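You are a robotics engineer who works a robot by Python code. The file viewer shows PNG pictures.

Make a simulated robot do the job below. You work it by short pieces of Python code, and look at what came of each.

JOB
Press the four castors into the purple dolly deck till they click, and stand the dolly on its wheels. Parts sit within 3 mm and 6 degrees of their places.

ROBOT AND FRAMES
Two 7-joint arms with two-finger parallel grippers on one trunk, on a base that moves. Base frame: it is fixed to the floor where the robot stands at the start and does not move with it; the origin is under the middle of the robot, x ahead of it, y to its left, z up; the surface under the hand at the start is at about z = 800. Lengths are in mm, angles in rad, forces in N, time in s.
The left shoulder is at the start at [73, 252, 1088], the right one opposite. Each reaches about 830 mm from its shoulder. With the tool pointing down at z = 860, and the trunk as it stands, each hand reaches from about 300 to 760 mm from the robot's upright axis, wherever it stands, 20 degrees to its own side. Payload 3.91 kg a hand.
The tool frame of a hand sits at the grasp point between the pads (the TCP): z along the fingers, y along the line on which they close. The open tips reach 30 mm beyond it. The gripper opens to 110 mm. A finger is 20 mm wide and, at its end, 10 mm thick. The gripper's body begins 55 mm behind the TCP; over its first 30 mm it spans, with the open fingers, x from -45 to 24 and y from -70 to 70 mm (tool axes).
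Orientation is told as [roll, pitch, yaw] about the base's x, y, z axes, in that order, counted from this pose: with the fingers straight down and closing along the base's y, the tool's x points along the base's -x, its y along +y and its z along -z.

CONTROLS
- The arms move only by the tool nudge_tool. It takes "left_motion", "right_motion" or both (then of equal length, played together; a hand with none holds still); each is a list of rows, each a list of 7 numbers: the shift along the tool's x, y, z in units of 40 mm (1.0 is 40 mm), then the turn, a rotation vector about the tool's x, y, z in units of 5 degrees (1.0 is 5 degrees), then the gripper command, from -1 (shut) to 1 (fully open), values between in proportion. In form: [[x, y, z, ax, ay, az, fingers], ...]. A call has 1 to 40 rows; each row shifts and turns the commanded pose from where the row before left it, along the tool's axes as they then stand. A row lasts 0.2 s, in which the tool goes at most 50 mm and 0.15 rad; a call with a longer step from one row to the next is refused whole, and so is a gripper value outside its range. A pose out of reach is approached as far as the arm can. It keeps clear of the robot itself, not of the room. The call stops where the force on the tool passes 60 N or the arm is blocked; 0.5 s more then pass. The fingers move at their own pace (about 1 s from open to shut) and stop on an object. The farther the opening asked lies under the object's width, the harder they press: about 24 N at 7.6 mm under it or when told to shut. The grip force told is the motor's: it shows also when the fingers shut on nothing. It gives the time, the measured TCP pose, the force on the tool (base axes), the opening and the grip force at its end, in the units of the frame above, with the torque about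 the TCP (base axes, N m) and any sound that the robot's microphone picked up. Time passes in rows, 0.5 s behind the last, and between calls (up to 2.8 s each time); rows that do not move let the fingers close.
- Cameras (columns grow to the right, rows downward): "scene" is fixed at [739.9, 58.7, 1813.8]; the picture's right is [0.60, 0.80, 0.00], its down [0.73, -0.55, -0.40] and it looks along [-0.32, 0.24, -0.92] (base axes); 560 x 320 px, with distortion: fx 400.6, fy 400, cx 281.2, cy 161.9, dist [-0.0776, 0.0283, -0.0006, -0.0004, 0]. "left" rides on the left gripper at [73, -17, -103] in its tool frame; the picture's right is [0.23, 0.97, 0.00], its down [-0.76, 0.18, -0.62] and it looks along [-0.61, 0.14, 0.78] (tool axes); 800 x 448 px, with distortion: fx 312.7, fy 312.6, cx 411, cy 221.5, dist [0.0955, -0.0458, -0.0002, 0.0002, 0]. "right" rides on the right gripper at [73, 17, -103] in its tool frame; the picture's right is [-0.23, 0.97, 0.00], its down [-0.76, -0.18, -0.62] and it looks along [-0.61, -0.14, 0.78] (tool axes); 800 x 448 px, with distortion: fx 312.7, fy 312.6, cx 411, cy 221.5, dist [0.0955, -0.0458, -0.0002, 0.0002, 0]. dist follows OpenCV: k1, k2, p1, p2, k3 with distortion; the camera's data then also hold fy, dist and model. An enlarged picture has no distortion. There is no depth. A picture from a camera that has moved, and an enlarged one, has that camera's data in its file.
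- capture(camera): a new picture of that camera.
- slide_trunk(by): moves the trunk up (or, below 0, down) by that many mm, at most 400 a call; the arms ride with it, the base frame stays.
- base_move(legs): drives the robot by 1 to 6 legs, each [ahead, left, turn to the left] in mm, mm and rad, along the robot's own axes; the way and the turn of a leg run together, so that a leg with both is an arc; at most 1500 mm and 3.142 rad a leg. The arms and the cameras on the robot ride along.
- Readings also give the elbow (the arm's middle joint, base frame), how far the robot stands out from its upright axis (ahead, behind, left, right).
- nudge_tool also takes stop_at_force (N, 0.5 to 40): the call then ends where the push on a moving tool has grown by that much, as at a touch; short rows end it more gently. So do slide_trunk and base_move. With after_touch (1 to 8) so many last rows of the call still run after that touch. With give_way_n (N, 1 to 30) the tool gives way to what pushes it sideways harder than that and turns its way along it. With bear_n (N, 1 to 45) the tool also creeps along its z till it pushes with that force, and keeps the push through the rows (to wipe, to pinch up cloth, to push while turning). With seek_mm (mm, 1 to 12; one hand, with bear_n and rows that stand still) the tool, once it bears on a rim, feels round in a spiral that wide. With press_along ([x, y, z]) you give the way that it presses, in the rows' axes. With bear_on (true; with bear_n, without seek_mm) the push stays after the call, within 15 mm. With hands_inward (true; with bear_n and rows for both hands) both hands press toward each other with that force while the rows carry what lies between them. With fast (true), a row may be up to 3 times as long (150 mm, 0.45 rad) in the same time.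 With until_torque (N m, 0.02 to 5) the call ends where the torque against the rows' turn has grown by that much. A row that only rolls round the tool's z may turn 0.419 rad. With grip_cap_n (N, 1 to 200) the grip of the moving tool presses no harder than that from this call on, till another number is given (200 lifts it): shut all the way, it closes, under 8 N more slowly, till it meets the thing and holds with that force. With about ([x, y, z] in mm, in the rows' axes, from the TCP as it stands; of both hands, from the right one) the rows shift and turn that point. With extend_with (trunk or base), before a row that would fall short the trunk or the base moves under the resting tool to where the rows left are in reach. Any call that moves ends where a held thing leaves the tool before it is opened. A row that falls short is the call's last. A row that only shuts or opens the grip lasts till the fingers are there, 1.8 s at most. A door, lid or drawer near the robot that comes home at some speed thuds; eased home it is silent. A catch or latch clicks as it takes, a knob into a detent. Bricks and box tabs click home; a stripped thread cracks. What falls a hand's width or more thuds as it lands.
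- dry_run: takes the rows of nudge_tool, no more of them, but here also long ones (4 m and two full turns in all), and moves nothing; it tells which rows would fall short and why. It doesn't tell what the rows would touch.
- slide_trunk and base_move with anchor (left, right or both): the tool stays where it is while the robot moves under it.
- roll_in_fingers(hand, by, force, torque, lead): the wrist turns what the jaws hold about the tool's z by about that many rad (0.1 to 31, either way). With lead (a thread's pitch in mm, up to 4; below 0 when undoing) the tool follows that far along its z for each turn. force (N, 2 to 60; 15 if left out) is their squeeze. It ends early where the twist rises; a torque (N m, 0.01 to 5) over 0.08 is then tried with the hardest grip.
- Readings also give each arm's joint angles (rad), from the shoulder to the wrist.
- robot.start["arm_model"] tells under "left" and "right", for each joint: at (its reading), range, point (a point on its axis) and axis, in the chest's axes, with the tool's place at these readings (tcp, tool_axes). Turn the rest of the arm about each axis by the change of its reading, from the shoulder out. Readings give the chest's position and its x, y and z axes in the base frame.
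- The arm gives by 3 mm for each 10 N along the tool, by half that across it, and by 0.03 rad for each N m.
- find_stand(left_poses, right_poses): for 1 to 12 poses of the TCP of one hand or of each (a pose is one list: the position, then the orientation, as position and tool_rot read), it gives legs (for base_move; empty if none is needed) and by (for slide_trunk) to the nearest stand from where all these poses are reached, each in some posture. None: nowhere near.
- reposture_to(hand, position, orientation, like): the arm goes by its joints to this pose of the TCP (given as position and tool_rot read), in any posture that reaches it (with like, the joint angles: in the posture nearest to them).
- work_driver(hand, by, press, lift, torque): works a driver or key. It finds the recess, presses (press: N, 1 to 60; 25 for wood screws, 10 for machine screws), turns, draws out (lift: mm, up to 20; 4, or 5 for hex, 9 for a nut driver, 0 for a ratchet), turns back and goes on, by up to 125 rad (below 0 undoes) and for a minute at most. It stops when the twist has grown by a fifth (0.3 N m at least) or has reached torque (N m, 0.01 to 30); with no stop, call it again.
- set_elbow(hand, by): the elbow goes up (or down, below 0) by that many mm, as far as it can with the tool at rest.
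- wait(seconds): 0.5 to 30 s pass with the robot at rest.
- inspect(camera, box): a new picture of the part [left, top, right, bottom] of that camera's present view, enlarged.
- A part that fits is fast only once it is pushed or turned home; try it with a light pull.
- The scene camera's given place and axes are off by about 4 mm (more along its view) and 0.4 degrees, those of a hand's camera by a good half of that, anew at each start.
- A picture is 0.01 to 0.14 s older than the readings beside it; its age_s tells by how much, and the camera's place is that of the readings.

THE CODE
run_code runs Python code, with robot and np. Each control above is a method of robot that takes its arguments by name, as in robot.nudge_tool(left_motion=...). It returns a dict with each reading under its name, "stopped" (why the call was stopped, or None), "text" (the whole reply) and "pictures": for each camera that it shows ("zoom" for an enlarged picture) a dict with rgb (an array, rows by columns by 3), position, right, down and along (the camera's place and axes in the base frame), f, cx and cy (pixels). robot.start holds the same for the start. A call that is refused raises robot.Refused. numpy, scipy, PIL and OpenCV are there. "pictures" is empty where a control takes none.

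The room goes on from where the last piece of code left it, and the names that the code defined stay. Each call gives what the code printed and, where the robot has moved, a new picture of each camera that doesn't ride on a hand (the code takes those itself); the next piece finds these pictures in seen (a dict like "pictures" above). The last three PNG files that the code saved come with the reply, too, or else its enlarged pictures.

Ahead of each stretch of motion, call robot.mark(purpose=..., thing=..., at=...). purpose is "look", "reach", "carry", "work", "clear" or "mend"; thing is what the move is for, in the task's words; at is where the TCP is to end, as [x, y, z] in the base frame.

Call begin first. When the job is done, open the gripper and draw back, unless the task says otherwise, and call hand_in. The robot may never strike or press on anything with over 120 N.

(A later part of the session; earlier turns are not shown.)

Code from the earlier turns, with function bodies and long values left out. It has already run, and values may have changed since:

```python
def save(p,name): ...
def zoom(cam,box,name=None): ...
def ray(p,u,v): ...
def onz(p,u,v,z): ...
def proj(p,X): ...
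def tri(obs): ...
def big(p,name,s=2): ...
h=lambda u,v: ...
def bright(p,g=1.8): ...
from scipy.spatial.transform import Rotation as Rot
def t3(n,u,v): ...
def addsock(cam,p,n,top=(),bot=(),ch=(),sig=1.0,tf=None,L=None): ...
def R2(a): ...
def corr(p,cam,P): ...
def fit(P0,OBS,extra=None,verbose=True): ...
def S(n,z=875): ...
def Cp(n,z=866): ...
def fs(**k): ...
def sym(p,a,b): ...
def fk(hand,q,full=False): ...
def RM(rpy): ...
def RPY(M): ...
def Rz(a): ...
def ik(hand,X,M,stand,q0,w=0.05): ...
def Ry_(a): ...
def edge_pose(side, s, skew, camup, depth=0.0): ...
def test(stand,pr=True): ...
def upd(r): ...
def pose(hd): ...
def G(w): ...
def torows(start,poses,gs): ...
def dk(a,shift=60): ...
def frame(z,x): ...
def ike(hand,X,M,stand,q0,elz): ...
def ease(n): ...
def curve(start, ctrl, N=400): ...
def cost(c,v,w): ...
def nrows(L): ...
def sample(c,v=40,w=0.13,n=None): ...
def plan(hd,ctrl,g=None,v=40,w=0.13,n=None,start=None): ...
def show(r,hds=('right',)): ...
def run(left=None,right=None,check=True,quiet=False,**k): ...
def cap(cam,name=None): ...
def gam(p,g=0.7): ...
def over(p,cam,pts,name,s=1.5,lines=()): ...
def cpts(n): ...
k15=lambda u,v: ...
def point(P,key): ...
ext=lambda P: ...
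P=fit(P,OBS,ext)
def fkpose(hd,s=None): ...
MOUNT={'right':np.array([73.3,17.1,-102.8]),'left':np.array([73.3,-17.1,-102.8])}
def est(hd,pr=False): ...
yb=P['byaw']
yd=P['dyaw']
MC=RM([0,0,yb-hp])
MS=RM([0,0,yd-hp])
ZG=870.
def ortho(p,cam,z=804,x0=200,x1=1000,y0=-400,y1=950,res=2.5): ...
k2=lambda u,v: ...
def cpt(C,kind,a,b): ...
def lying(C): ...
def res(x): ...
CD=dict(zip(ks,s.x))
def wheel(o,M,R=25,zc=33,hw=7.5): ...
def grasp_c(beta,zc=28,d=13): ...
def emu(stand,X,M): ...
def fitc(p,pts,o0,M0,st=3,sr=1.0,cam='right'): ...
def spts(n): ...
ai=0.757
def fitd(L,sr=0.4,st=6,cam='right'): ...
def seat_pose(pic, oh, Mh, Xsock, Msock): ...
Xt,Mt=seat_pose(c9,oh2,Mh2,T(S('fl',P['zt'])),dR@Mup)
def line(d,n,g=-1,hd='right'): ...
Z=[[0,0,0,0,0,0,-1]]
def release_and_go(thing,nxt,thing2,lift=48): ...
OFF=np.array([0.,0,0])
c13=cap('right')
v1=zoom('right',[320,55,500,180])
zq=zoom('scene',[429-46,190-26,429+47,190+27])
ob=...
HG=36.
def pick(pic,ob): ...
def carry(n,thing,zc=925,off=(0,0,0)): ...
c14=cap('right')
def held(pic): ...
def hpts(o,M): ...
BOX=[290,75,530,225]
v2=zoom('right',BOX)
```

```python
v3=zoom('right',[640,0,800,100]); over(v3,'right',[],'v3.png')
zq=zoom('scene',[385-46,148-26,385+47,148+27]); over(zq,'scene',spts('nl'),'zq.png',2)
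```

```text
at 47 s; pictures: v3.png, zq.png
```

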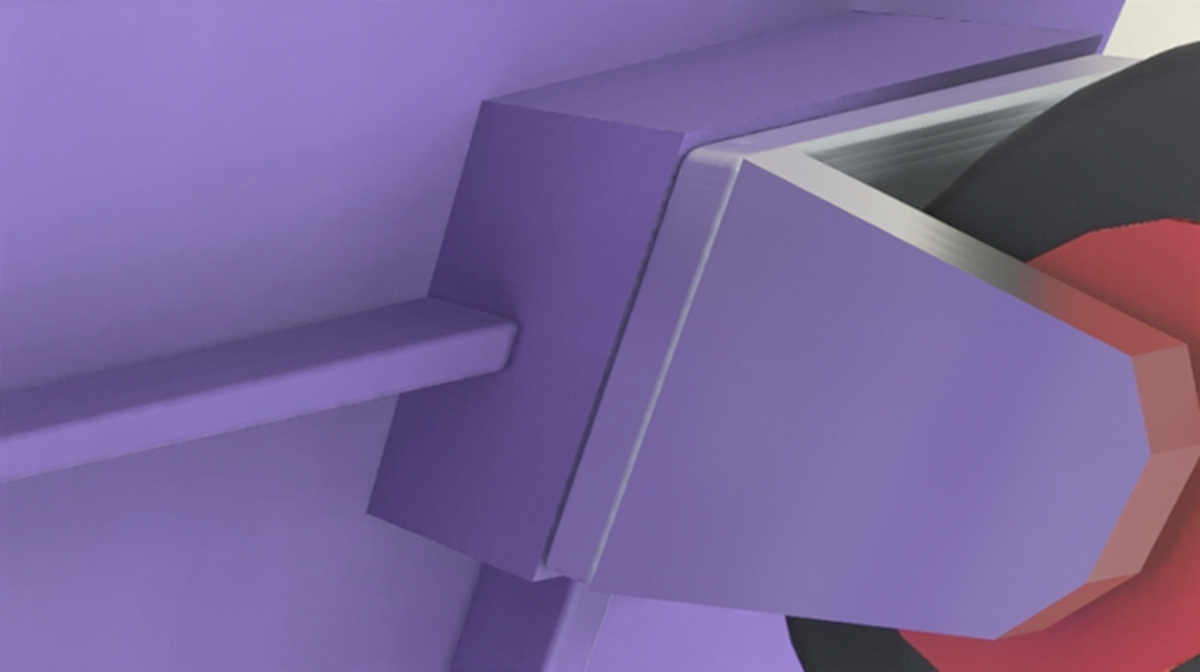

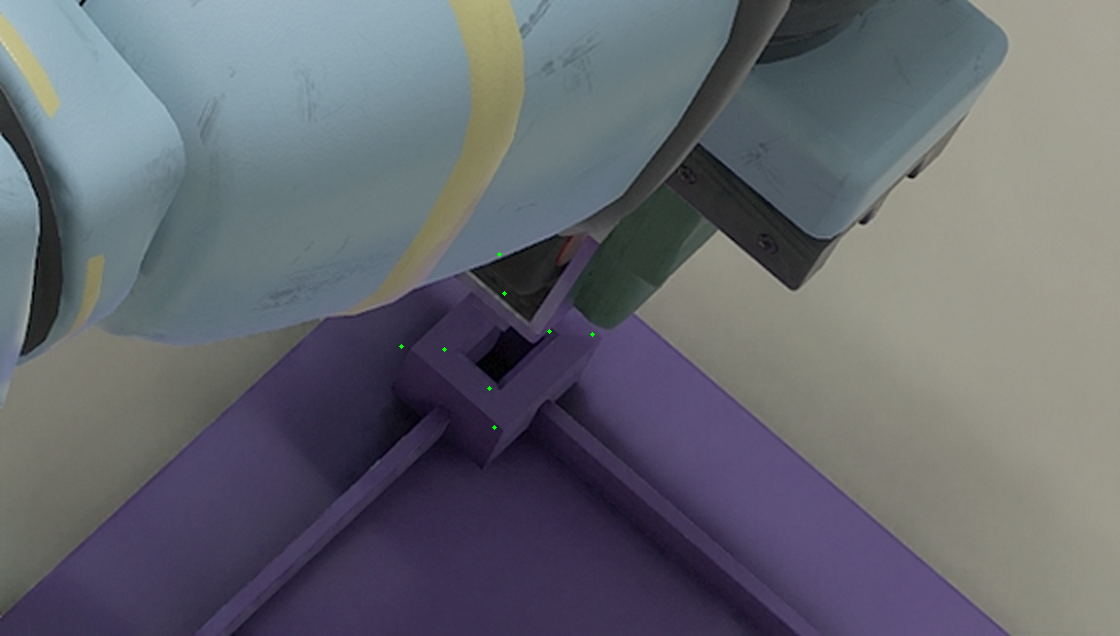

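```python
L=[]
addsock('right',v2,'nl',[None,(641,156),(933,87)],[None,(656,86),(922,24)],[None,(733,207),(872,175)],0.7,k2,L)
addsock('right',v3,'fl',[(534,582),(684,133),(1104,35)],[(367,513),(483,101),(857,11)],[],1.5,k15,L)
T,dR=fitd(L,sr=0.5,st=10)
oh,Mh=fitc(v2,[(k2(941,363),'b1',1,1),(k2(900,372),'b1',ai,1),(k2(575,442),'b1',-1,1),(k2(616,433),'b1',-ai,1),(k2(943,703),'sh',ai,1),(k2(960,805),'tp',ai,1)],*held(c14),1.0,0.4)
print(oh,T(S('nl',P['zt'])),np.degrees(Rot.from_matrix((dR@Rz(yd)).T@Mh).as_rotvec()))
# cross-check with scene view
ZQ=corr(zq,'scene',P); hgt=oh[2]-T(S('nl',P['zt']))[2]
a=onz(ZQ,*k2(503,426),P['zt'])-Rz(yd)@[P['bw'],-P['bl'],0]; b=onz(ZQ,*k2(537,339),P['zt']+hgt)-Rz(yd)@[CD['hx'],-CD['hy'],0]
print('scene says shift',a-b,'hand says',T(S('nl',P['zt']))-oh)
```

```text
deck d [ 1.4  7.5 -2.3] [-0.09, 0.16, -0.28] res [ 0.8 -0.2 -0.6  0.1  0.4  0.5 -0.4 -0.9  0.3  0.2 -1.1  0.5 -0.1 -0.4
  0.8  0.1 -1.2 -0.   0.9 -0.1  1.4 -0.  -0.7  0.3]
d [ 0.1 -0.1 -0.3] [-0.1  0.3 -0.1] res [ 0.8 -0.5 -0.8 -0.1 -0.2  0.2  0.7 -0.  -0.6 -0.1  0.1  0.5]
[532.9 555.9 886.4] [535.2 559.2 842.7] [-0.1  0.3  0.1]
scene says shift [  2.1   3.1 -43.8] hand says [  2.3   3.3 -43.8]
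at 47 s; pictures: none, as the robot has not moved
```

```python
def insert(thing,Xt,Mt):
    r=run(right=plan('right',[(Xt+[0,0,33],Mt),(Xt+[0,0,24],Mt)],v=16),quiet=True)
    e=Xt-pose('right')[0]; print('left to go',e,r['right_ft_force'])
    robot.mark(purpose='work',thing=thing,at=[float(v) for v in Xt])
    r=run(right=line([0,0,-22],6),stop_at_force=7,quiet=True)
    e=Xt-pose('right')[0]; print('left to go',e,r['stopped'],r['right_ft_force'])
    if e[2]<-7: return False
    r=run(right=line([0,0,-12],6),stop_at_force=28); print('left to go',Xt-pose('right')[0])
    return r
Xt,Mt=seat_pose(c14,oh,Mh,T(S('nl',P['zt'])),dR@Rz(yd))
r=insert('second castor',Xt,Mt)
c15=cap('right','c15.png'); v4=zoom('right',BOX,'v4.png')
```

```text
left to go [ -0.5   1.8 -24. ] [0.7, 0.6, -0.6]
left to go [-1.7  2.2 -1.1] None [-0.5, 2.4, -0.3]
stopped: None t 50.7
right_position: [536.1, 560.0, 878.3]
right_tool_rot: [0.002, 0.008, -1.461]
right_ft_force: [-1.9, -1.7, 18.6]
right_torque: [-0.05, 0.18, 0.08]
right_gripper_width: 27.7
right_gripper_force: 24.1
right_joint angles: [2.229, 0.138, -1.782, 1.569, -1.445, 1.37, -0.178]
right_elbow: [486.6, 256.3, 1123.9]
right joints allow a turn about the tool's z of: [3.142, -2.793]
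trunk travel left (down, up): [-353.0, 161.0]
robot x, y, heading: [59.0, 485.5, 0.099]
chest position: [112.4, 490.6, 1097.9]
heard: snap
left to go [-0.6  0.8  1.1]
at 51 s; pictures: scene, c15.png, v4.png
```

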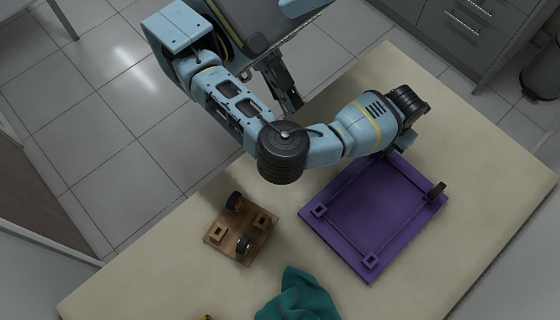

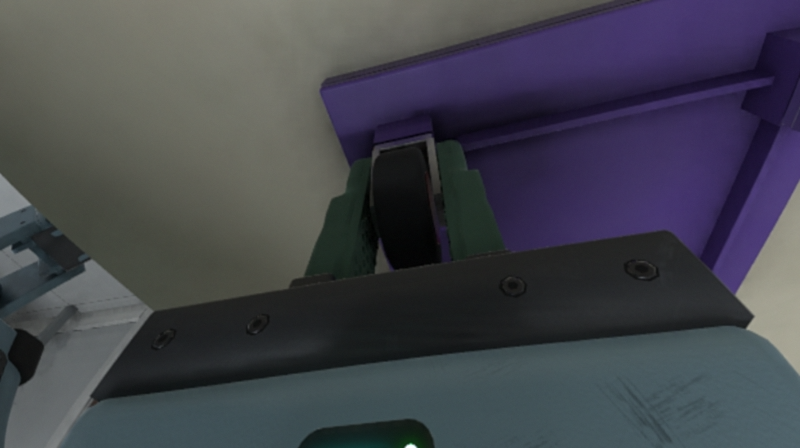

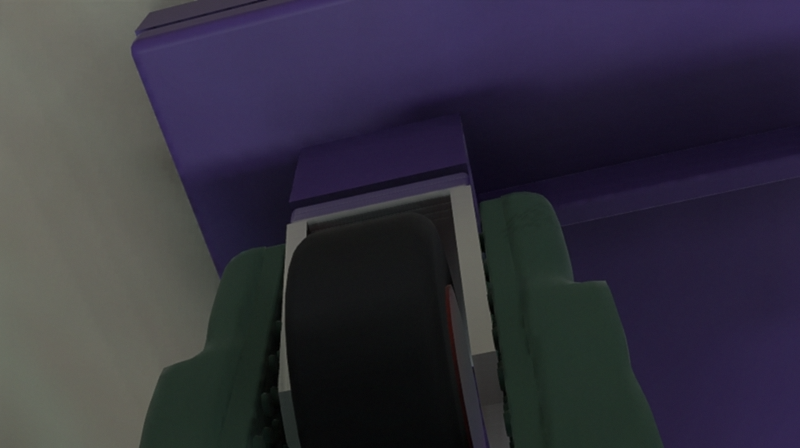

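```python
r=run(right=line([0,0,15],3)+Z*2); print('left to go',Xt-pose('right')[0])
v5=zoom('right',BOX,'v5.png')
if r['right_mean force'][2]<-3.5:
    OFF=np.array([0,2.,0])
    r=release_and_go('second castor','A','third castor')
    c16=cap('right','c16.png'); v6=zoom('right',[320,55,500,180]); over(v6,'right',cpts('A'),'v6.png')
```

```text
stopped: None t 51.8
right_position: [537.1, 558.3, 880.4]
right_tool_rot: [-0.004, 0.012, -1.459]
right_ft_force: [1.2, -1.3, -6.9]
right_mean force: [0.43, -0.15, -7.51]
right_torque: [0.17, 0.25, 0.05]
right_gripper_width: 27.6
right_gripper_force: 23.4
right_joint angles: [2.232, 0.143, -1.775, 1.573, -1.436, 1.375, -0.182]
right_elbow: [487.3, 254.5, 1125.4]
right joints allow a turn about the tool's z of: [3.491, -2.793]
trunk travel left (down, up): [-353.0, 161.0]
robot x, y, heading: [59.1, 485.5, 0.099]
chest position: [113.6, 491.3, 1098.9]
left to go [-1.6  2.5 -1. ]
stopped: None t 56.0
right_position: [424.0, 158.0, 941.0]
right_tool_rot: [0.0, 0.003, -1.171]
right_ft_force: [0.6, 1.0, -0.3]
right_torque: [0.02, -0.04, 0.0]
right_gripper_width: 57.7
right_gripper_force: 0.0
right_joint angles: [2.379, 1.52, -1.689, 2.414, -1.443, 1.662, -0.974]
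right_elbow: [233.4, -83.6, 1097.9]
right joints allow a turn about the tool's z of: [3.84, -1.92]
trunk travel left (down, up): [-353.0, 161.0]
robot x, y, heading: [59.0, 485.5, 0.099]
chest position: [113.0, 490.8, 1098.4]
at 56 s; pictures: scene, v5.png, c16.png, v6.png
```

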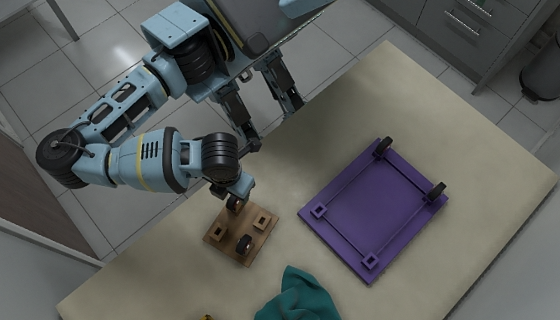

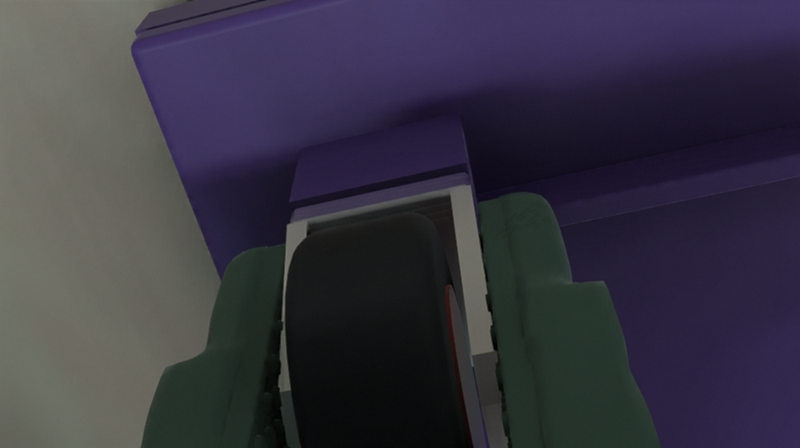

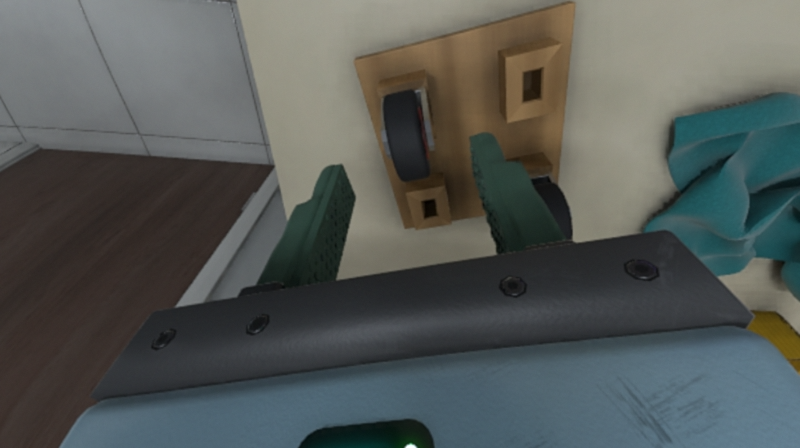

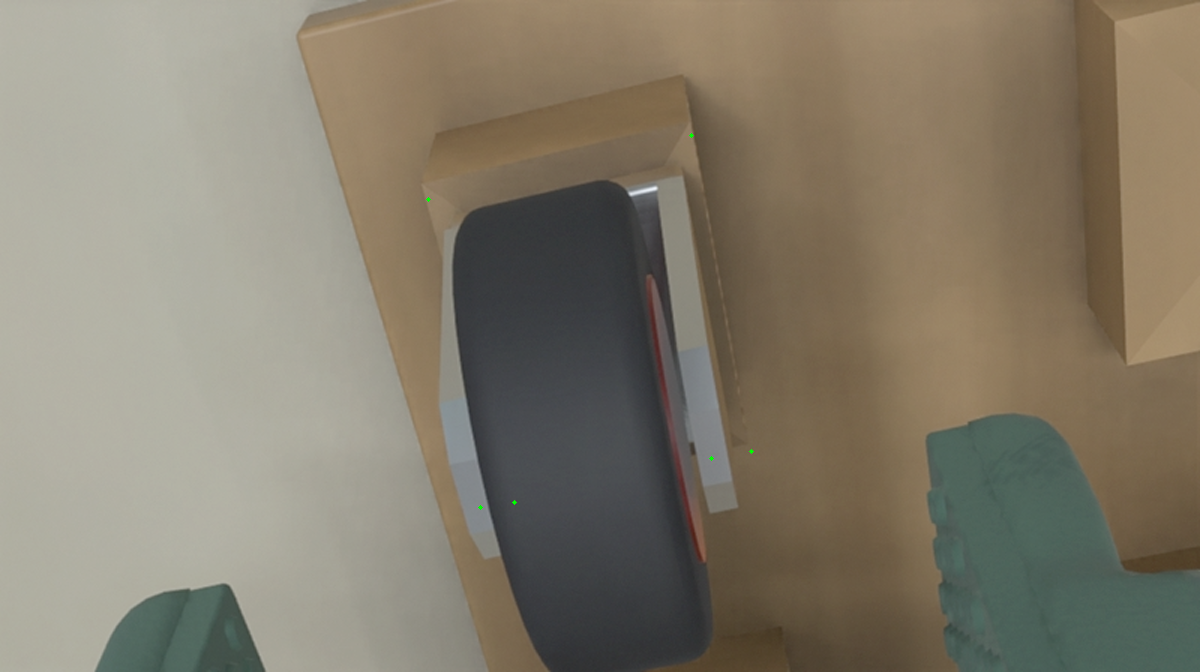

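```python
oa,Ma=fitc(v6,[(k15(683,175),'b1',1,1),(k15(708,345),'sh',1,1),(k15(732,482),'tp',1,-1),(k15(737,507),'sh',1,-1),(k15(439,404),'sh',-1,1),(k15(449,464),'tp',-1,1),(k15(470,536),'tp',-1,-1),(k15(484,559),'sh',-1,-1),(k15(445,230),'b1',-1,1)],np.array(Cp('A',CD['dz'])),Rz(yb),3,0.5)
print(robot.dry_run(right_motion=torows(pose('right'),[(oa+[0,0,36],MC),(oa+[0,0,95],MC),(S('nr',920),MS),(S('nr',880),MS),(S('nr',960),MS),(Cp('D',940),MC),(Cp('D',868),MC),(S('fr',920),MS),(S('fr',870),MS)],0))['text'])
pick(c16,oa)
r=carry('nr','third castor',off=(0,3,0))
c17=cap('right'); over(c17,'right',spts('nr')+spts('fr'),'c17.png')
v7=zoom('right',BOX); over(v7,'right',spts('nr')+hpts(*held(c17)),'v7.png',2)
v8=zoom('right',[640,0,800,100]); over(v8,'right',spts('fr'),'v8.png')
```

```text
d [-0.7  1.7  0. ] [ 0.4 -0.1 -0.4] res [ 0.3  0.4 -0.   0.2  0.2 -0.8  0.7 -0.3 -0.5  0.  -0.2  1.  -0.4 -0.7
 -0.1 -0.3 -0.1  0.6]
every row is in reach
None [423.3, 159.1, 868.0] 27.7 [0.2, 0.4, -0.3]
stopped: None t 61.0
right_position: [560.4, 319.7, 920.4]
right_tool_rot: [-0.002, 0.002, -1.452]
right_ft_force: [0.5, -0.7, -0.4]
right_torque: [0.01, 0.02, 0.0]
right_gripper_width: 27.7
right_gripper_force: 23.8
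right_joint angles: [2.295, 0.815, -1.749, 1.929, -1.456, 1.491, -0.492]
right_elbow: [422.8, 46.8, 1132.0]
right joints allow a turn about the tool's z of: [3.491, -2.443]
trunk travel left (down, up): [-353.0, 161.0]
robot x, y, heading: [59.0, 485.5, 0.099]
chest position: [112.7, 490.0, 1100.1]
at 61 s; pictures: scene, c17.png, v7.png, v8.png
```

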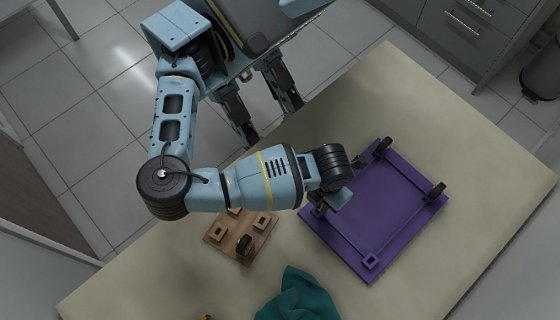

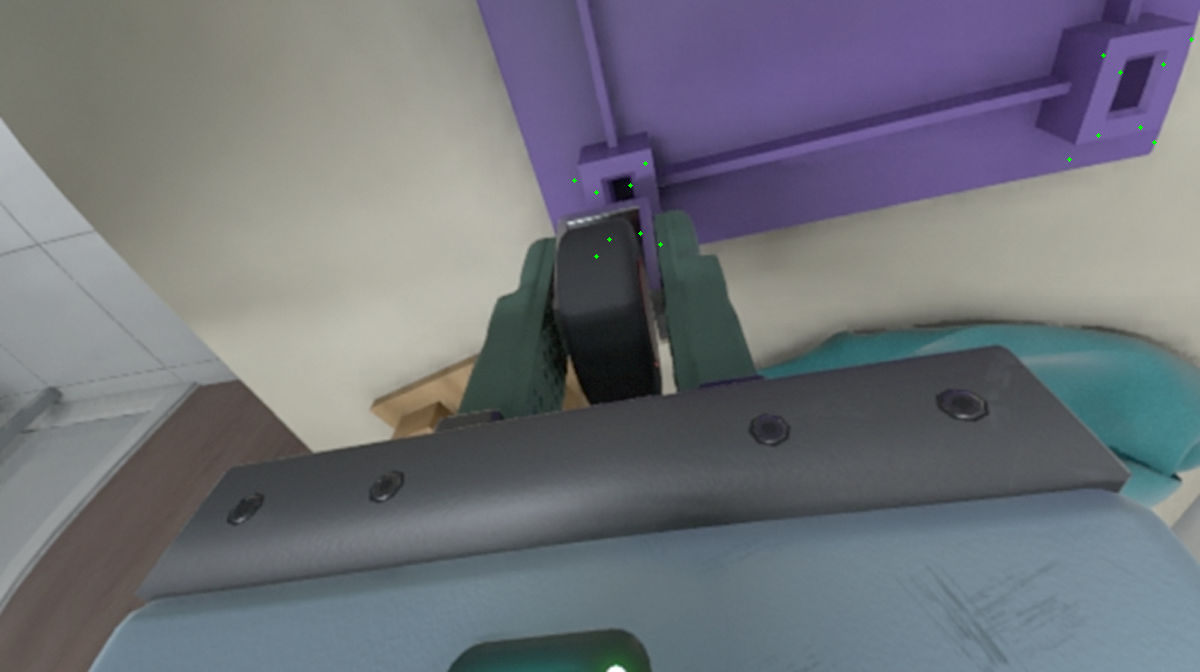

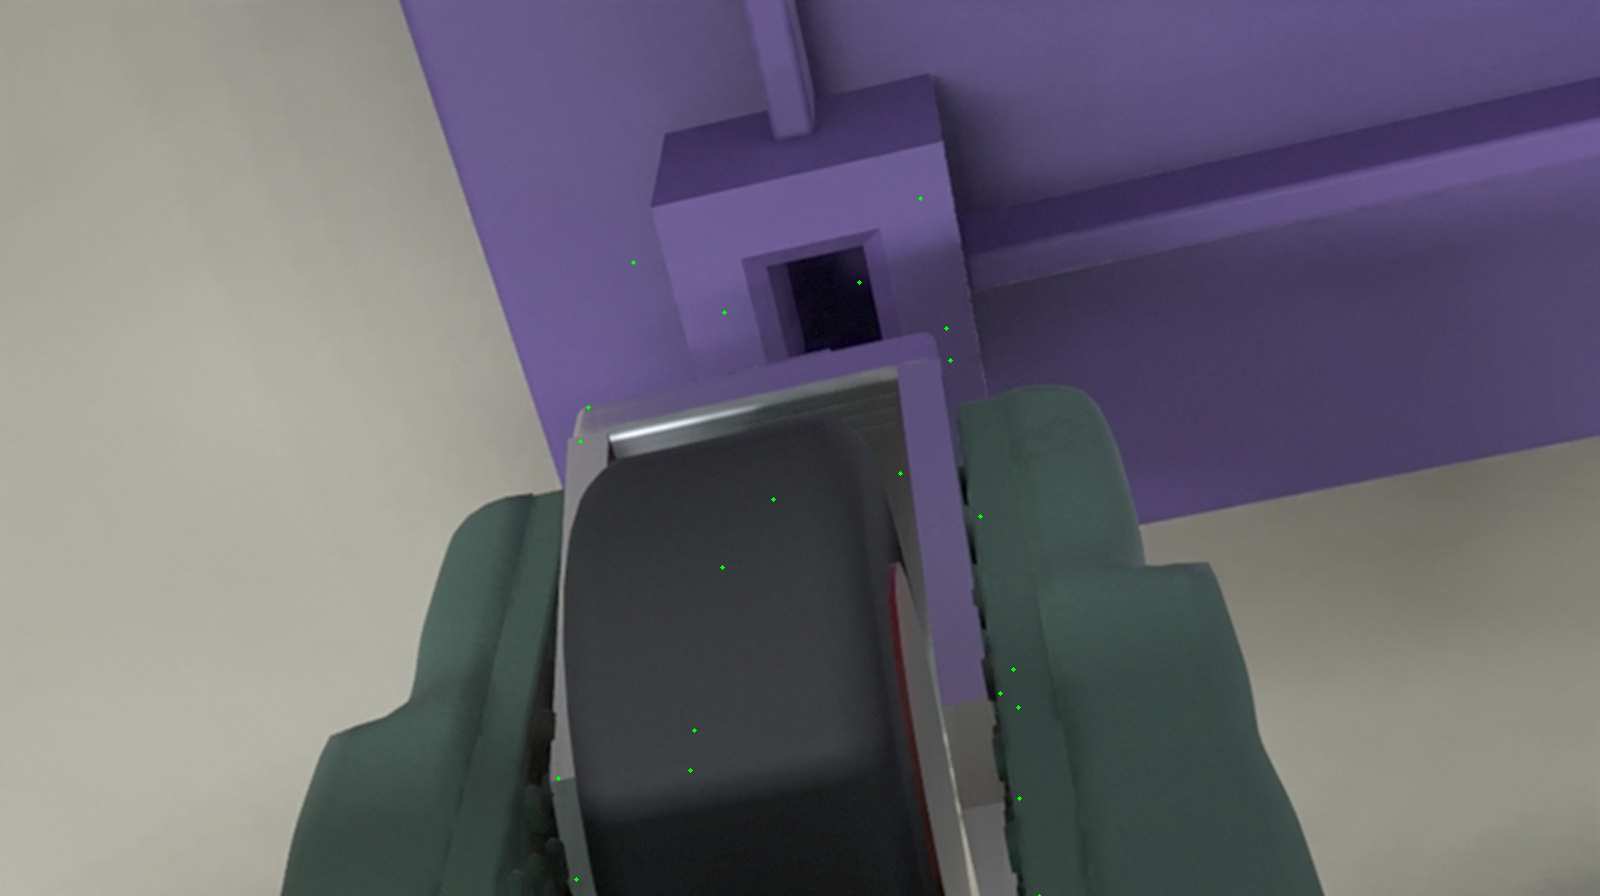

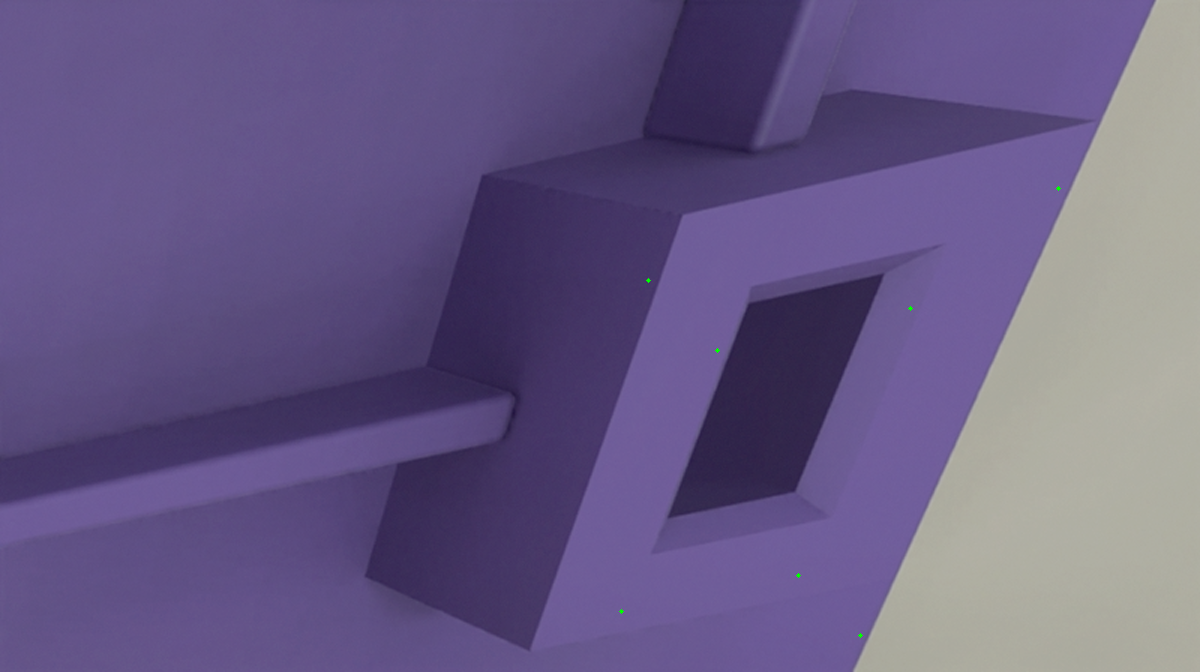

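```python
def camM(p): return np.stack([p['right'],p['down'],p['along']],1).astype(float)
HC=(camM(c14).T@(oh-c14['position']),camM(c14).T@Mh)
def held(pic): return pic['position']+camM(pic)@HC[0],Rot.from_matrix(camM(pic)@HC[1]).as_matrix()
L=[]
addsock('right',v7,'nr',[None,(651,207),(942,140)],[None,(666,134),(932,73)],[None,(742,258),(880,228)],0.7,k2,L)
addsock('right',v8,'fr',[(530,651),(683,214),(1093,121)],[(365,577),(483,175),(853,89)],[(650,555),(752,285),(945,243),(829,517)],1.5,k15,L)
T,dR=fitd(L,sr=0.5,st=10)
oh,Mh=fitc(v7,[(k2(939,358),'b1',1,1),(k2(897,367),'b1',ai,1),(k2(569,440),'b1',-1,1),(k2(610,431),'b1',-ai,1),(k2(941,706),'sh',ai,1),(k2(959,810),'tp',ai,1),(k2(552,782),'sh',-1,1)],*held(c17),1.0,0.4)
print(oh,T(S('nr',P['zt'])),np.degrees(Rot.from_matrix((dR@Rz(yd)).T@Mh).as_rotvec()))
Xt,Mt=seat_pose(c17,oh,Mh,T(S('nr',P['zt'])),dR@Rz(yd))
assert np.linalg.norm((Xt-pose('right')[0])[:2])<7
r=insert('third castor',Xt,Mt)
if r and 'snap' in r['text']:
    r=run(right=line([0,0,15],3)+Z*2); print('left to go',Xt-pose('right')[0])
v9=zoom('right',BOX,'v9.png')
```

```text
deck d [ 2.4  4.  -2.2] [-0.07, 0.23, -0.21] res [ 0.9 -0.3 -0.4  1.   0.  -0.1 -1.2 -0.1  0.4 -0.2 -0.4 -0.3  0.2 -0.5
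 -0.1  0.   0.4  0.2  1.  -0.2  1.  -0.2 -1.   0.5  0.4 -0.7 -0.3  0.5
 -0.3  0.2 -0.2  0. ]
d [-0.2  0.7  0.8] [0.4 0.1 0. ] res [ 0.6  0.2 -0.9  0.6 -0.1  0.3  1.   0.  -0.3 -0.4  0.2 -0.1 -0.3 -0.3]
[560.  321.1 885.3] [562.7 319.7 843. ] [0.4 0.5 0.5]
left to go [  0.4   1.4 -24.1] [1.7, 0.5, -0.9]
left to go [ -0.5   1.  -15.7] stopped in row 5 (right hand): the force on the tool changed by as much as was asked; the commanded pose now lies on the row's line, as far along as the tool got [0.4, 2.1, -1.7]
at 63 s; pictures: scene, v9.png
```

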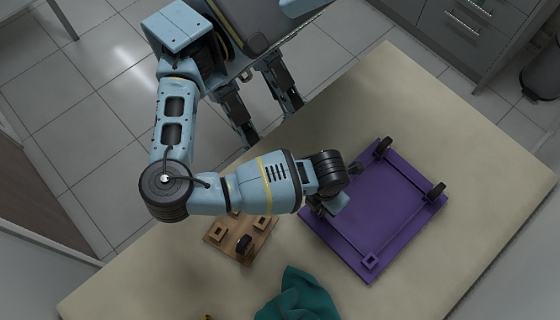

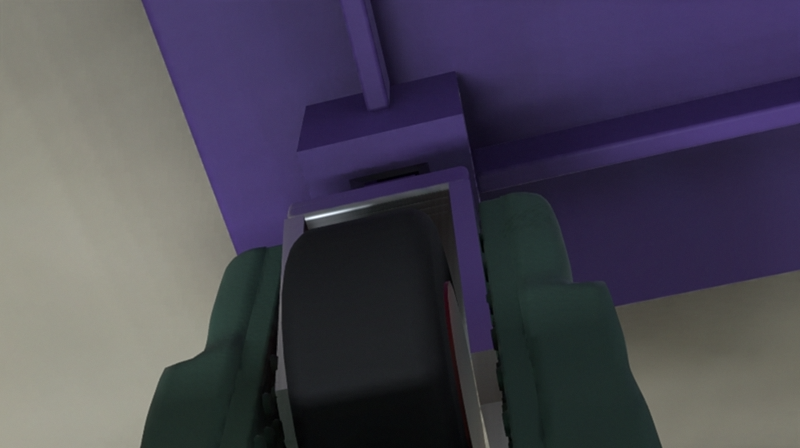

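```python
r=run(right=line([-0.2,1.2,-14.5],4),stop_at_force=12,quiet=True)
e=Xt-pose('right')[0]; print('left to go',e,r['stopped'],r['right_ft_force'])
if e[2]>-6:
    r=run(right=line([0,0,-12],6),stop_at_force=28); print('left to go',Xt-pose('right')[0])
    if 'snap' in r['text'] and not r['stopped']:
        r=run(right=line([0,0,15],3)+Z*2); print('left to go',Xt-pose('right')[0])
v9=zoom('right',BOX,'v9.png')
```

```text
left to go [ 0.5  2.3 -0.7] None [1.1, 2.6, -0.6]
stopped: None t 66.1
right_position: [561.8, 318.4, 876.4]
right_tool_rot: [0.0, -0.002, -1.46]
right_ft_force: [1.8, -0.6, 18.9]
right_torque: [-0.09, 0.26, 0.05]
right_gripper_width: 27.8
right_gripper_force: 23.5
right_joint angles: [2.208, 0.815, -1.777, 1.925, -1.55, 1.426, -0.482]
right_elbow: [425.7, 46.0, 1109.1]
right joints allow a turn about the tool's z of: [3.491, -2.443]
trunk travel left (down, up): [-354.0, 160.0]
robot x, y, heading: [59.0, 485.5, 0.099]
chest position: [112.4, 490.6, 1100.4]
heard: snap
left to go [1.  0.1 1.7]
stopped: None t 67.5
right_position: [561.2, 317.3, 879.1]
right_tool_rot: [0.002, -0.012, -1.461]
right_ft_force: [-0.5, -1.2, -5.4]
right_mean force: [-0.51, -0.63, -5.94]
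right_torque: [-0.31, 0.12, 0.01]
right_gripper_width: 27.5
right_gripper_force: 23.7
right_joint angles: [2.215, 0.813, -1.773, 1.934, -1.55, 1.442, -0.469]
right_elbow: [425.8, 47.9, 1111.9]
right joints allow a turn about the tool's z of: [3.491, -2.443]
trunk travel left (down, up): [-354.0, 160.0]
robot x, y, heading: [59.0, 485.5, 0.099]
chest position: [113.1, 490.5, 1099.7]
left to go [ 1.6  1.2 -1. ]
at 68 s; pictures: scene, v9.png
```

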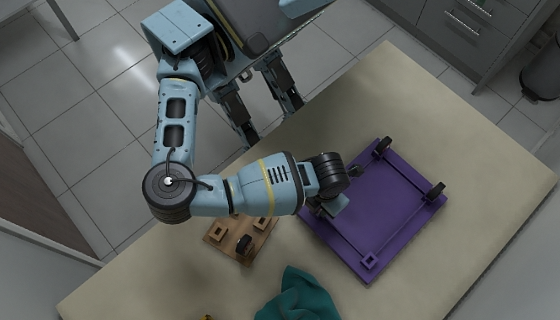

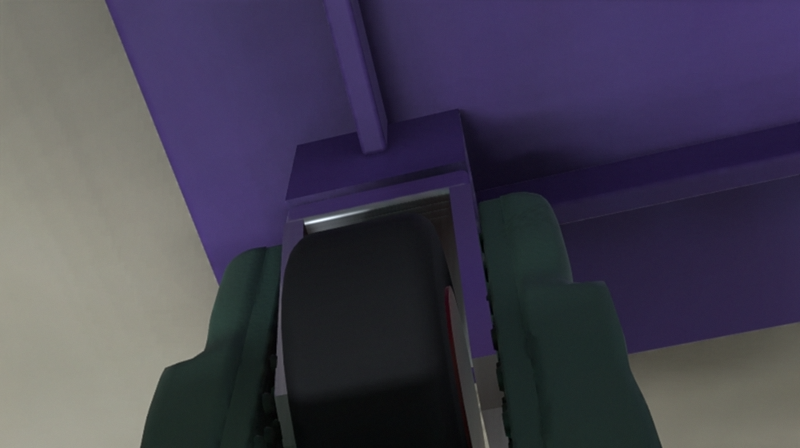

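```python
r=release_and_go('third castor','D','fourth castor')
c18=cap('right','c18.png'); u1=zoom('right',[320,55,500,180]); over(u1,'right',cpts('D'),'u1.png')
```

```text
stopped: None t 70.6
right_position: [528.1, 115.6, 939.3]
right_tool_rot: [-0.003, 0.001, -1.175]
right_ft_force: [-0.2, 0.1, 0.5]
right_torque: [0.0, 0.02, 0.02]
right_gripper_width: 57.9
right_gripper_force: 0.1
right_joint angles: [2.342, 1.367, -1.716, 2.004, -1.487, 1.635, -1.232]
right_elbow: [280.3, -67.3, 1108.4]
right joints allow a turn about the tool's z of: [4.189, -1.745]
trunk travel left (down, up): [-354.0, 160.0]
robot x, y, heading: [59.0, 485.5, 0.099]
chest position: [112.8, 490.6, 1099.3]
at 71 s; pictures: scene, c18.png, u1.png
```

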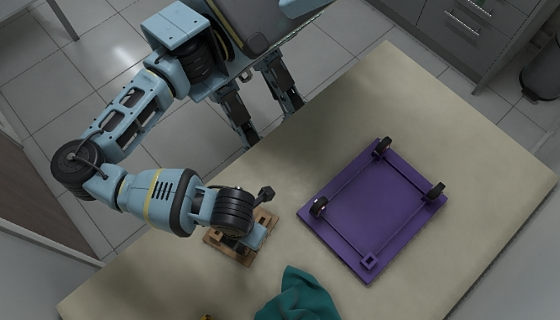

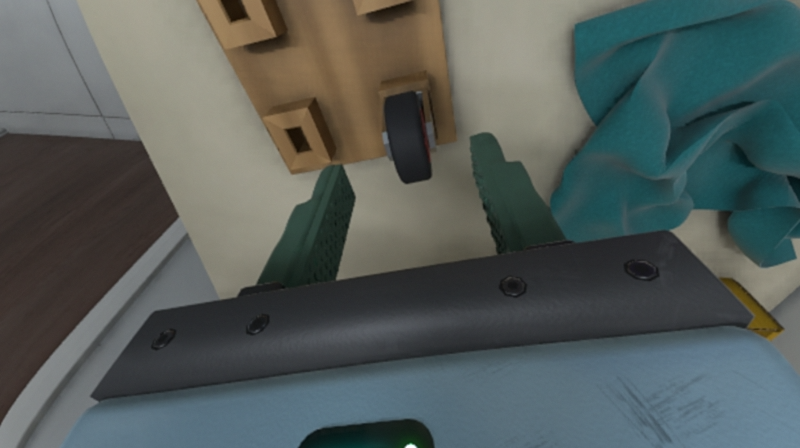

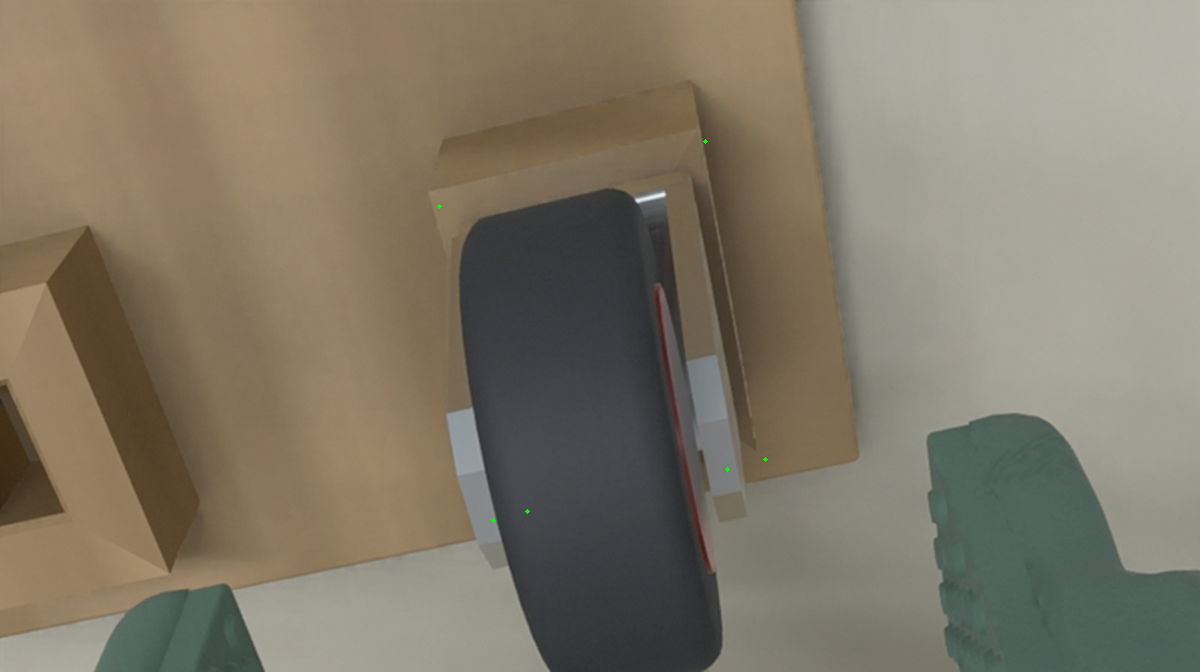

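```python
od,Md=fitc(u1,[(k15(691,180),'b1',1,1),(k15(717,354),'sh',1,1),(k15(742,491),'tp',1,-1),(k15(747,516),'sh',1,-1),(k15(447,413),'sh',-1,1),(k15(457,475),'tp',-1,1),(k15(478,546),'tp',-1,-1),(k15(492,569),'sh',-1,-1),(k15(452,237),'b1',-1,1)],np.array(Cp('D',CD['dz'])),Rz(yb),3,0.5)
pick(c18,od)
r=carry('fr','fourth castor',off=(1.5,2,-1))
c19=cap('right'); over(c19,'right',spts('nr')+spts('fr'),'c19.png')
u2=zoom('right',BOX); over(u2,'right',spts('fr')+hpts(*held(c19)),'u2.png',2)
u,v=proj(c19,S('nr',835))[0]
u3=zoom('right',[int(u-80),int(v-50),int(u+80),int(v+50)]); over(u3,'right',spts('nr'),'u3.png')
```

```text
d [-1.3  1.6 -0.6] [ 0.4  0.  -0.3] res [ 0.5  0.6  0.1 -0.   0.2 -0.7  0.6 -0.3 -0.7  0.4 -0.3  0.6 -0.3 -0.6
  0.  -0.4 -0.1  0.5]
None [525.9, 114.8, 868.5] 27.6 [0.5, 0.3, -0.3]
stopped: None t 76.4
right_position: [734.5, 337.5, 916.3]
right_tool_rot: [0.002, -0.005, -1.452]
right_ft_force: [-0.6, 0.4, -0.5]
right_torque: [-0.01, 0.02, 0.01]
right_gripper_width: 27.5
right_gripper_force: 23.7
right_joint angles: [2.192, 0.419, -1.705, 1.021, -1.456, 1.532, -0.993]
right_elbow: [478.0, 163.5, 1114.7]
right joints allow a turn about the tool's z of: [4.014, -1.92]
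trunk travel left (down, up): [-354.0, 160.0]
robot x, y, heading: [59.0, 485.5, 0.099]
chest position: [112.8, 490.8, 1100.1]
at 76 s; pictures: scene, c19.png, u2.png, u3.png
```

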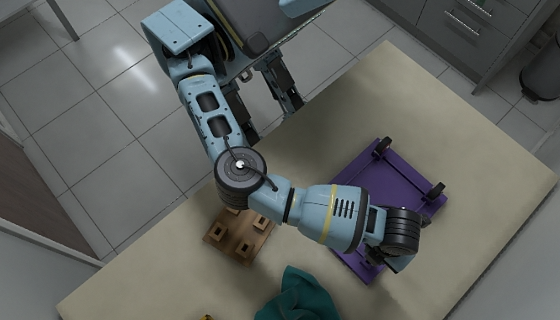

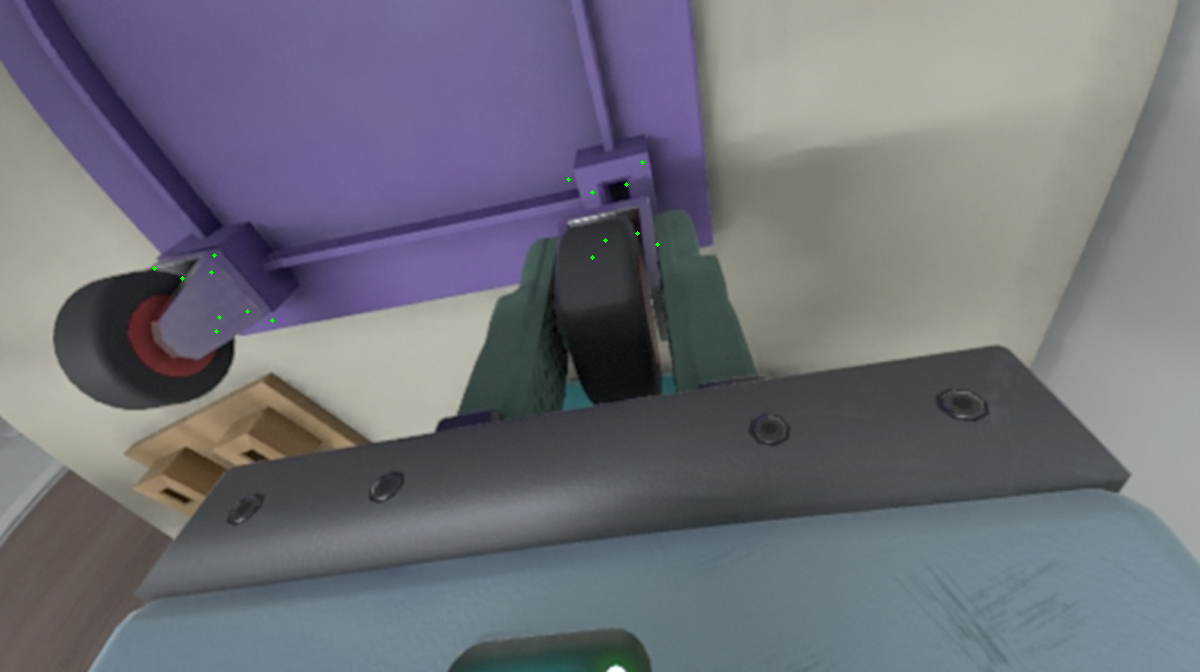

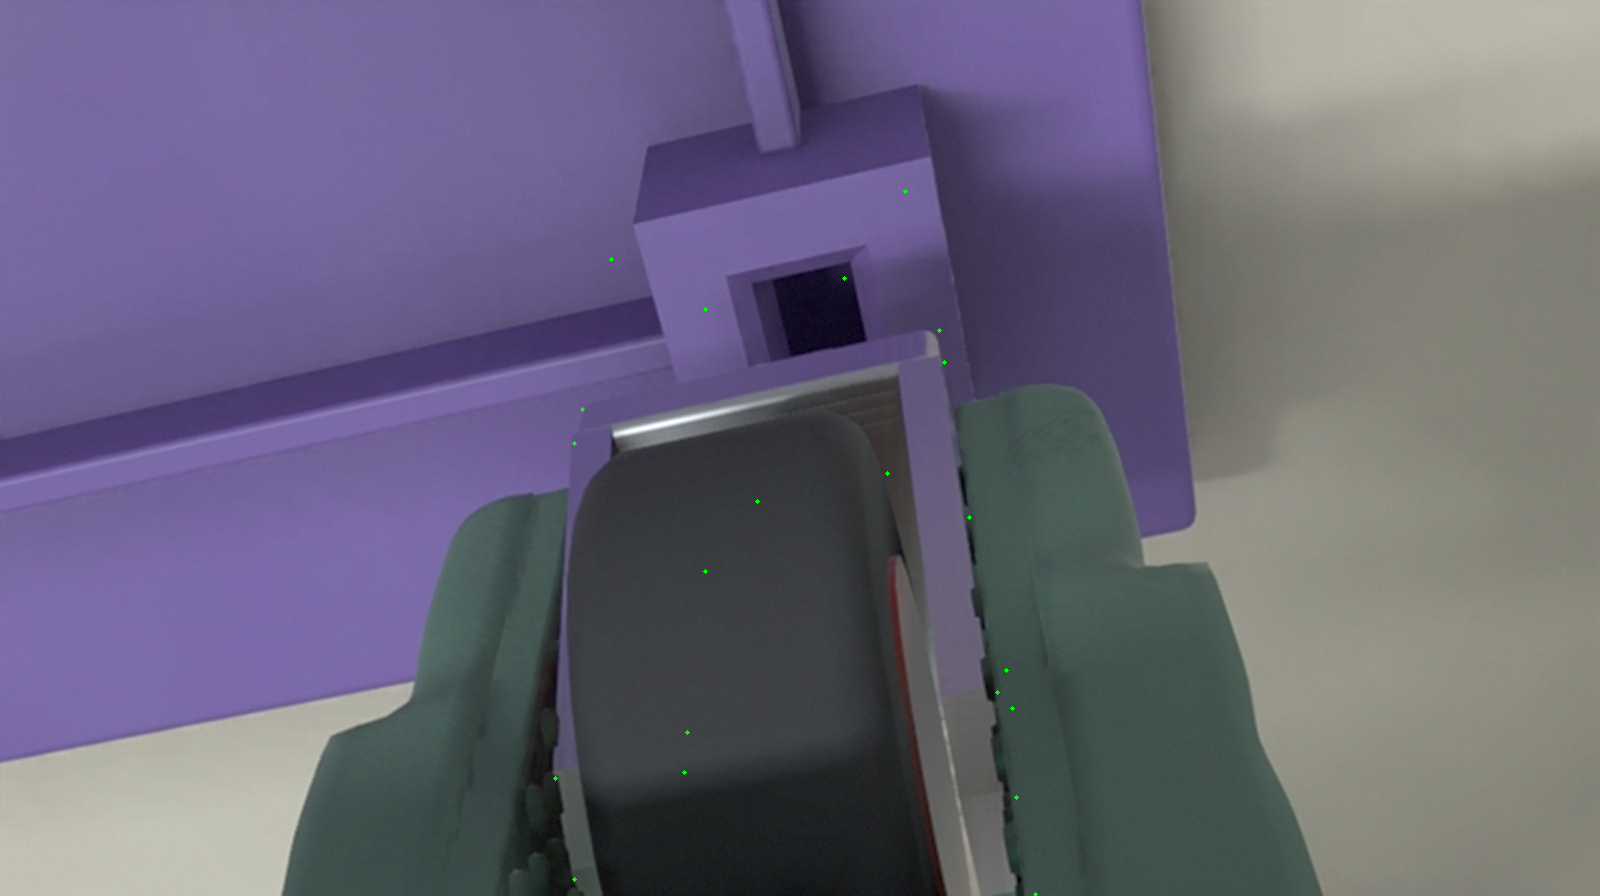

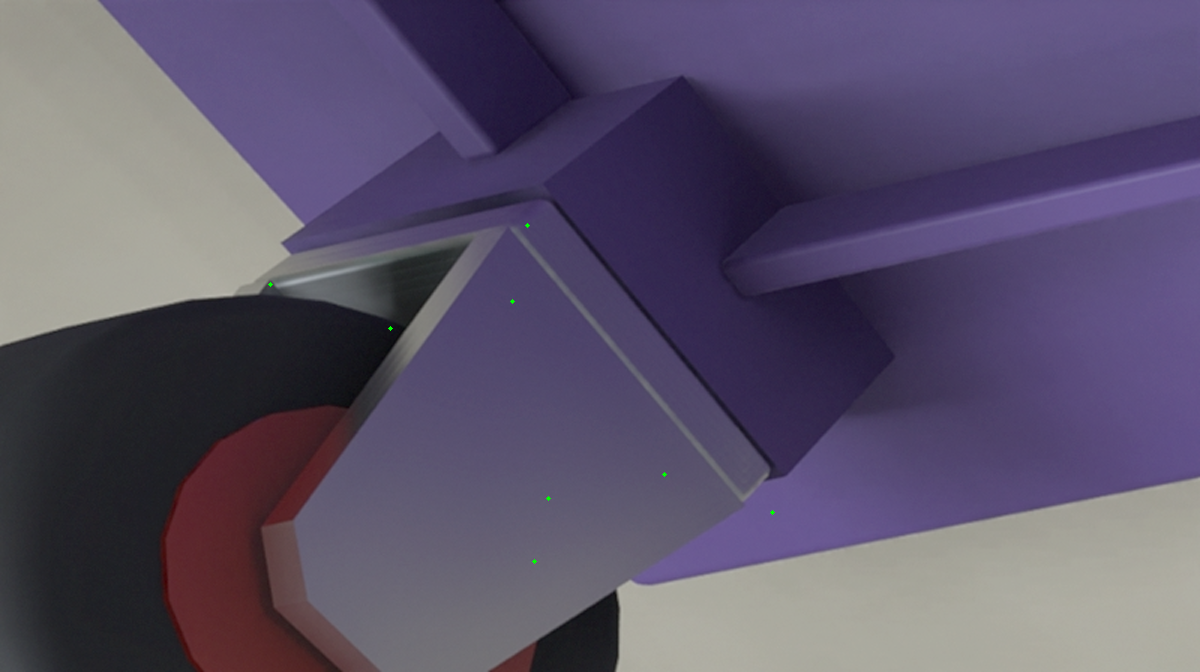

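```python
L=[]
addsock('right',u2,'fr',[None,(633,224),(930,156)],[None,(648,147),(918,85)],[None,(726,276),(867,244)],0.7,k2,L)
addsock('right',u3,'nr',[None,(281,243),(544,184),(785,474)],[None,None,(683,75),(894,355)],[],1.5,k15,L)
T,dR=fitd(L,sr=0.5,st=10)
oh,Mh=fitc(u2,[(k2(939,355),'b1',1,1),(k2(898,364),'b1',ai,1),(k2(572,436),'b1',-1,1),(k2(612,427),'b1',-ai,1),(k2(941,697),'sh',ai,1),(k2(958,799),'tp',ai,1),(k2(555,772),'sh',-1,1)],*held(c19),1.0,0.4)
print(oh,T(S('fr',P['zt'])),np.degrees(Rot.from_matrix((dR@Rz(yd)).T@Mh).as_rotvec()))
Xt,Mt=seat_pose(c19,oh,Mh,T(S('fr',P['zt'])),dR@Rz(yd)); Xt=Xt+[0,0.8,0]
assert np.linalg.norm((Xt-pose('right')[0])[:2])<7
r=run(right=plan('right',[(Xt+[0,0,30],Mt),(Xt+[0,0,24],Mt)],v=16),quiet=True)
e=Xt-pose('right')[0]; print('left to go',e,r['right_ft_force'])
robot.mark(purpose='work',thing='fourth castor',at=[float(v) for v in Xt])
r=run(right=line([0,0,-22],6),stop_at_force=12,quiet=True)
e=Xt-pose('right')[0]; print('left to go',e,r['stopped'],r['right_ft_force'])
if e[2]>-6:
    r=run(right=line([0,0,-12],6),stop_at_force=28); print('left to go',Xt-pose('right')[0])
    if 'snap' in r['text'] and not r['stopped']:
        SEAT=pose('right')
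        r=run(right=line([0,0,15],3)+Z*2); print('left to go',Xt-pose('right')[0])
u4=zoom('right',BOX,'u4.png'); c20=cap('right','c20.png')
```

```text
deck d [ 2.3  2.7 -1.7] [-0.01, -0.08, -0.26] res [ 0.6 -0.1 -0.6  0.6  0.4 -0.2  0.  -0.6  0.4 -0.4 -0.6  0.4  1.1 -0.6
 -0.7 -0.5  0.1  0.6 -0.9  0.2  0.1  0.7]
d [-0.2  0.5 -0.1] [0.1 0.2 0. ] res [ 0.7 -0.1 -1.   0.3 -0.2  0.2  1.1 -0.1 -0.3 -0.4  0.4  0.3 -0.5 -0.1]
[734.3 338.3 879.7] [736.  337.2 843.1] [-0.3  0.4  0.4]
left to go [ -2.2   0.9 -25.2] [1.2, 1.1, -1.3]
left to go [-0.8  0.2 -3.7] None [-1.3, 2.4, 0.4]
stopped: None t 80.1
right_position: [736.7, 337.4, 879.2]
right_tool_rot: [0.005, 0.002, -1.465]
right_ft_force: [-2.0, 1.8, 10.8]
right_torque: [-0.09, 0.23, 0.02]
right_gripper_width: 27.6
right_gripper_force: 24.4
right_joint angles: [2.131, 0.415, -1.712, 1.005, -1.48, 1.471, -0.997]
right_elbow: [478.8, 165.7, 1096.3]
right joints allow a turn about the tool's z of: [4.014, -1.92]
trunk travel left (down, up): [-354.0, 160.0]
robot x, y, heading: [59.0, 485.5, 0.099]
chest position: [111.3, 491.1, 1101.8]
heard: snap
left to go [-0.7 -0.4  0.5]
stopped: None t 81.2
right_position: [736.9, 336.7, 885.3]
right_tool_rot: [0.012, -0.005, -1.465]
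right_ft_force: [-0.4, 1.4, -7.3]
right_mean force: [-0.63, 0.97, -7.35]
right_torque: [-0.19, -0.13, -0.05]
right_gripper_width: 27.6
right_gripper_force: 24.1
right_joint angles: [2.145, 0.424, -1.712, 1.028, -1.485, 1.478, -0.981]
right_elbow: [479.2, 162.9, 1100.2]
right joints allow a turn about the tool's z of: [4.014, -1.92]
trunk travel left (down, up): [-354.0, 160.0]
robot x, y, heading: [59.0, 485.5, 0.099]
chest position: [114.3, 491.9, 1100.3]
left to go [-0.9  0.3 -5.6]
at 81 s; pictures: scene, u4.png, c20.png
```

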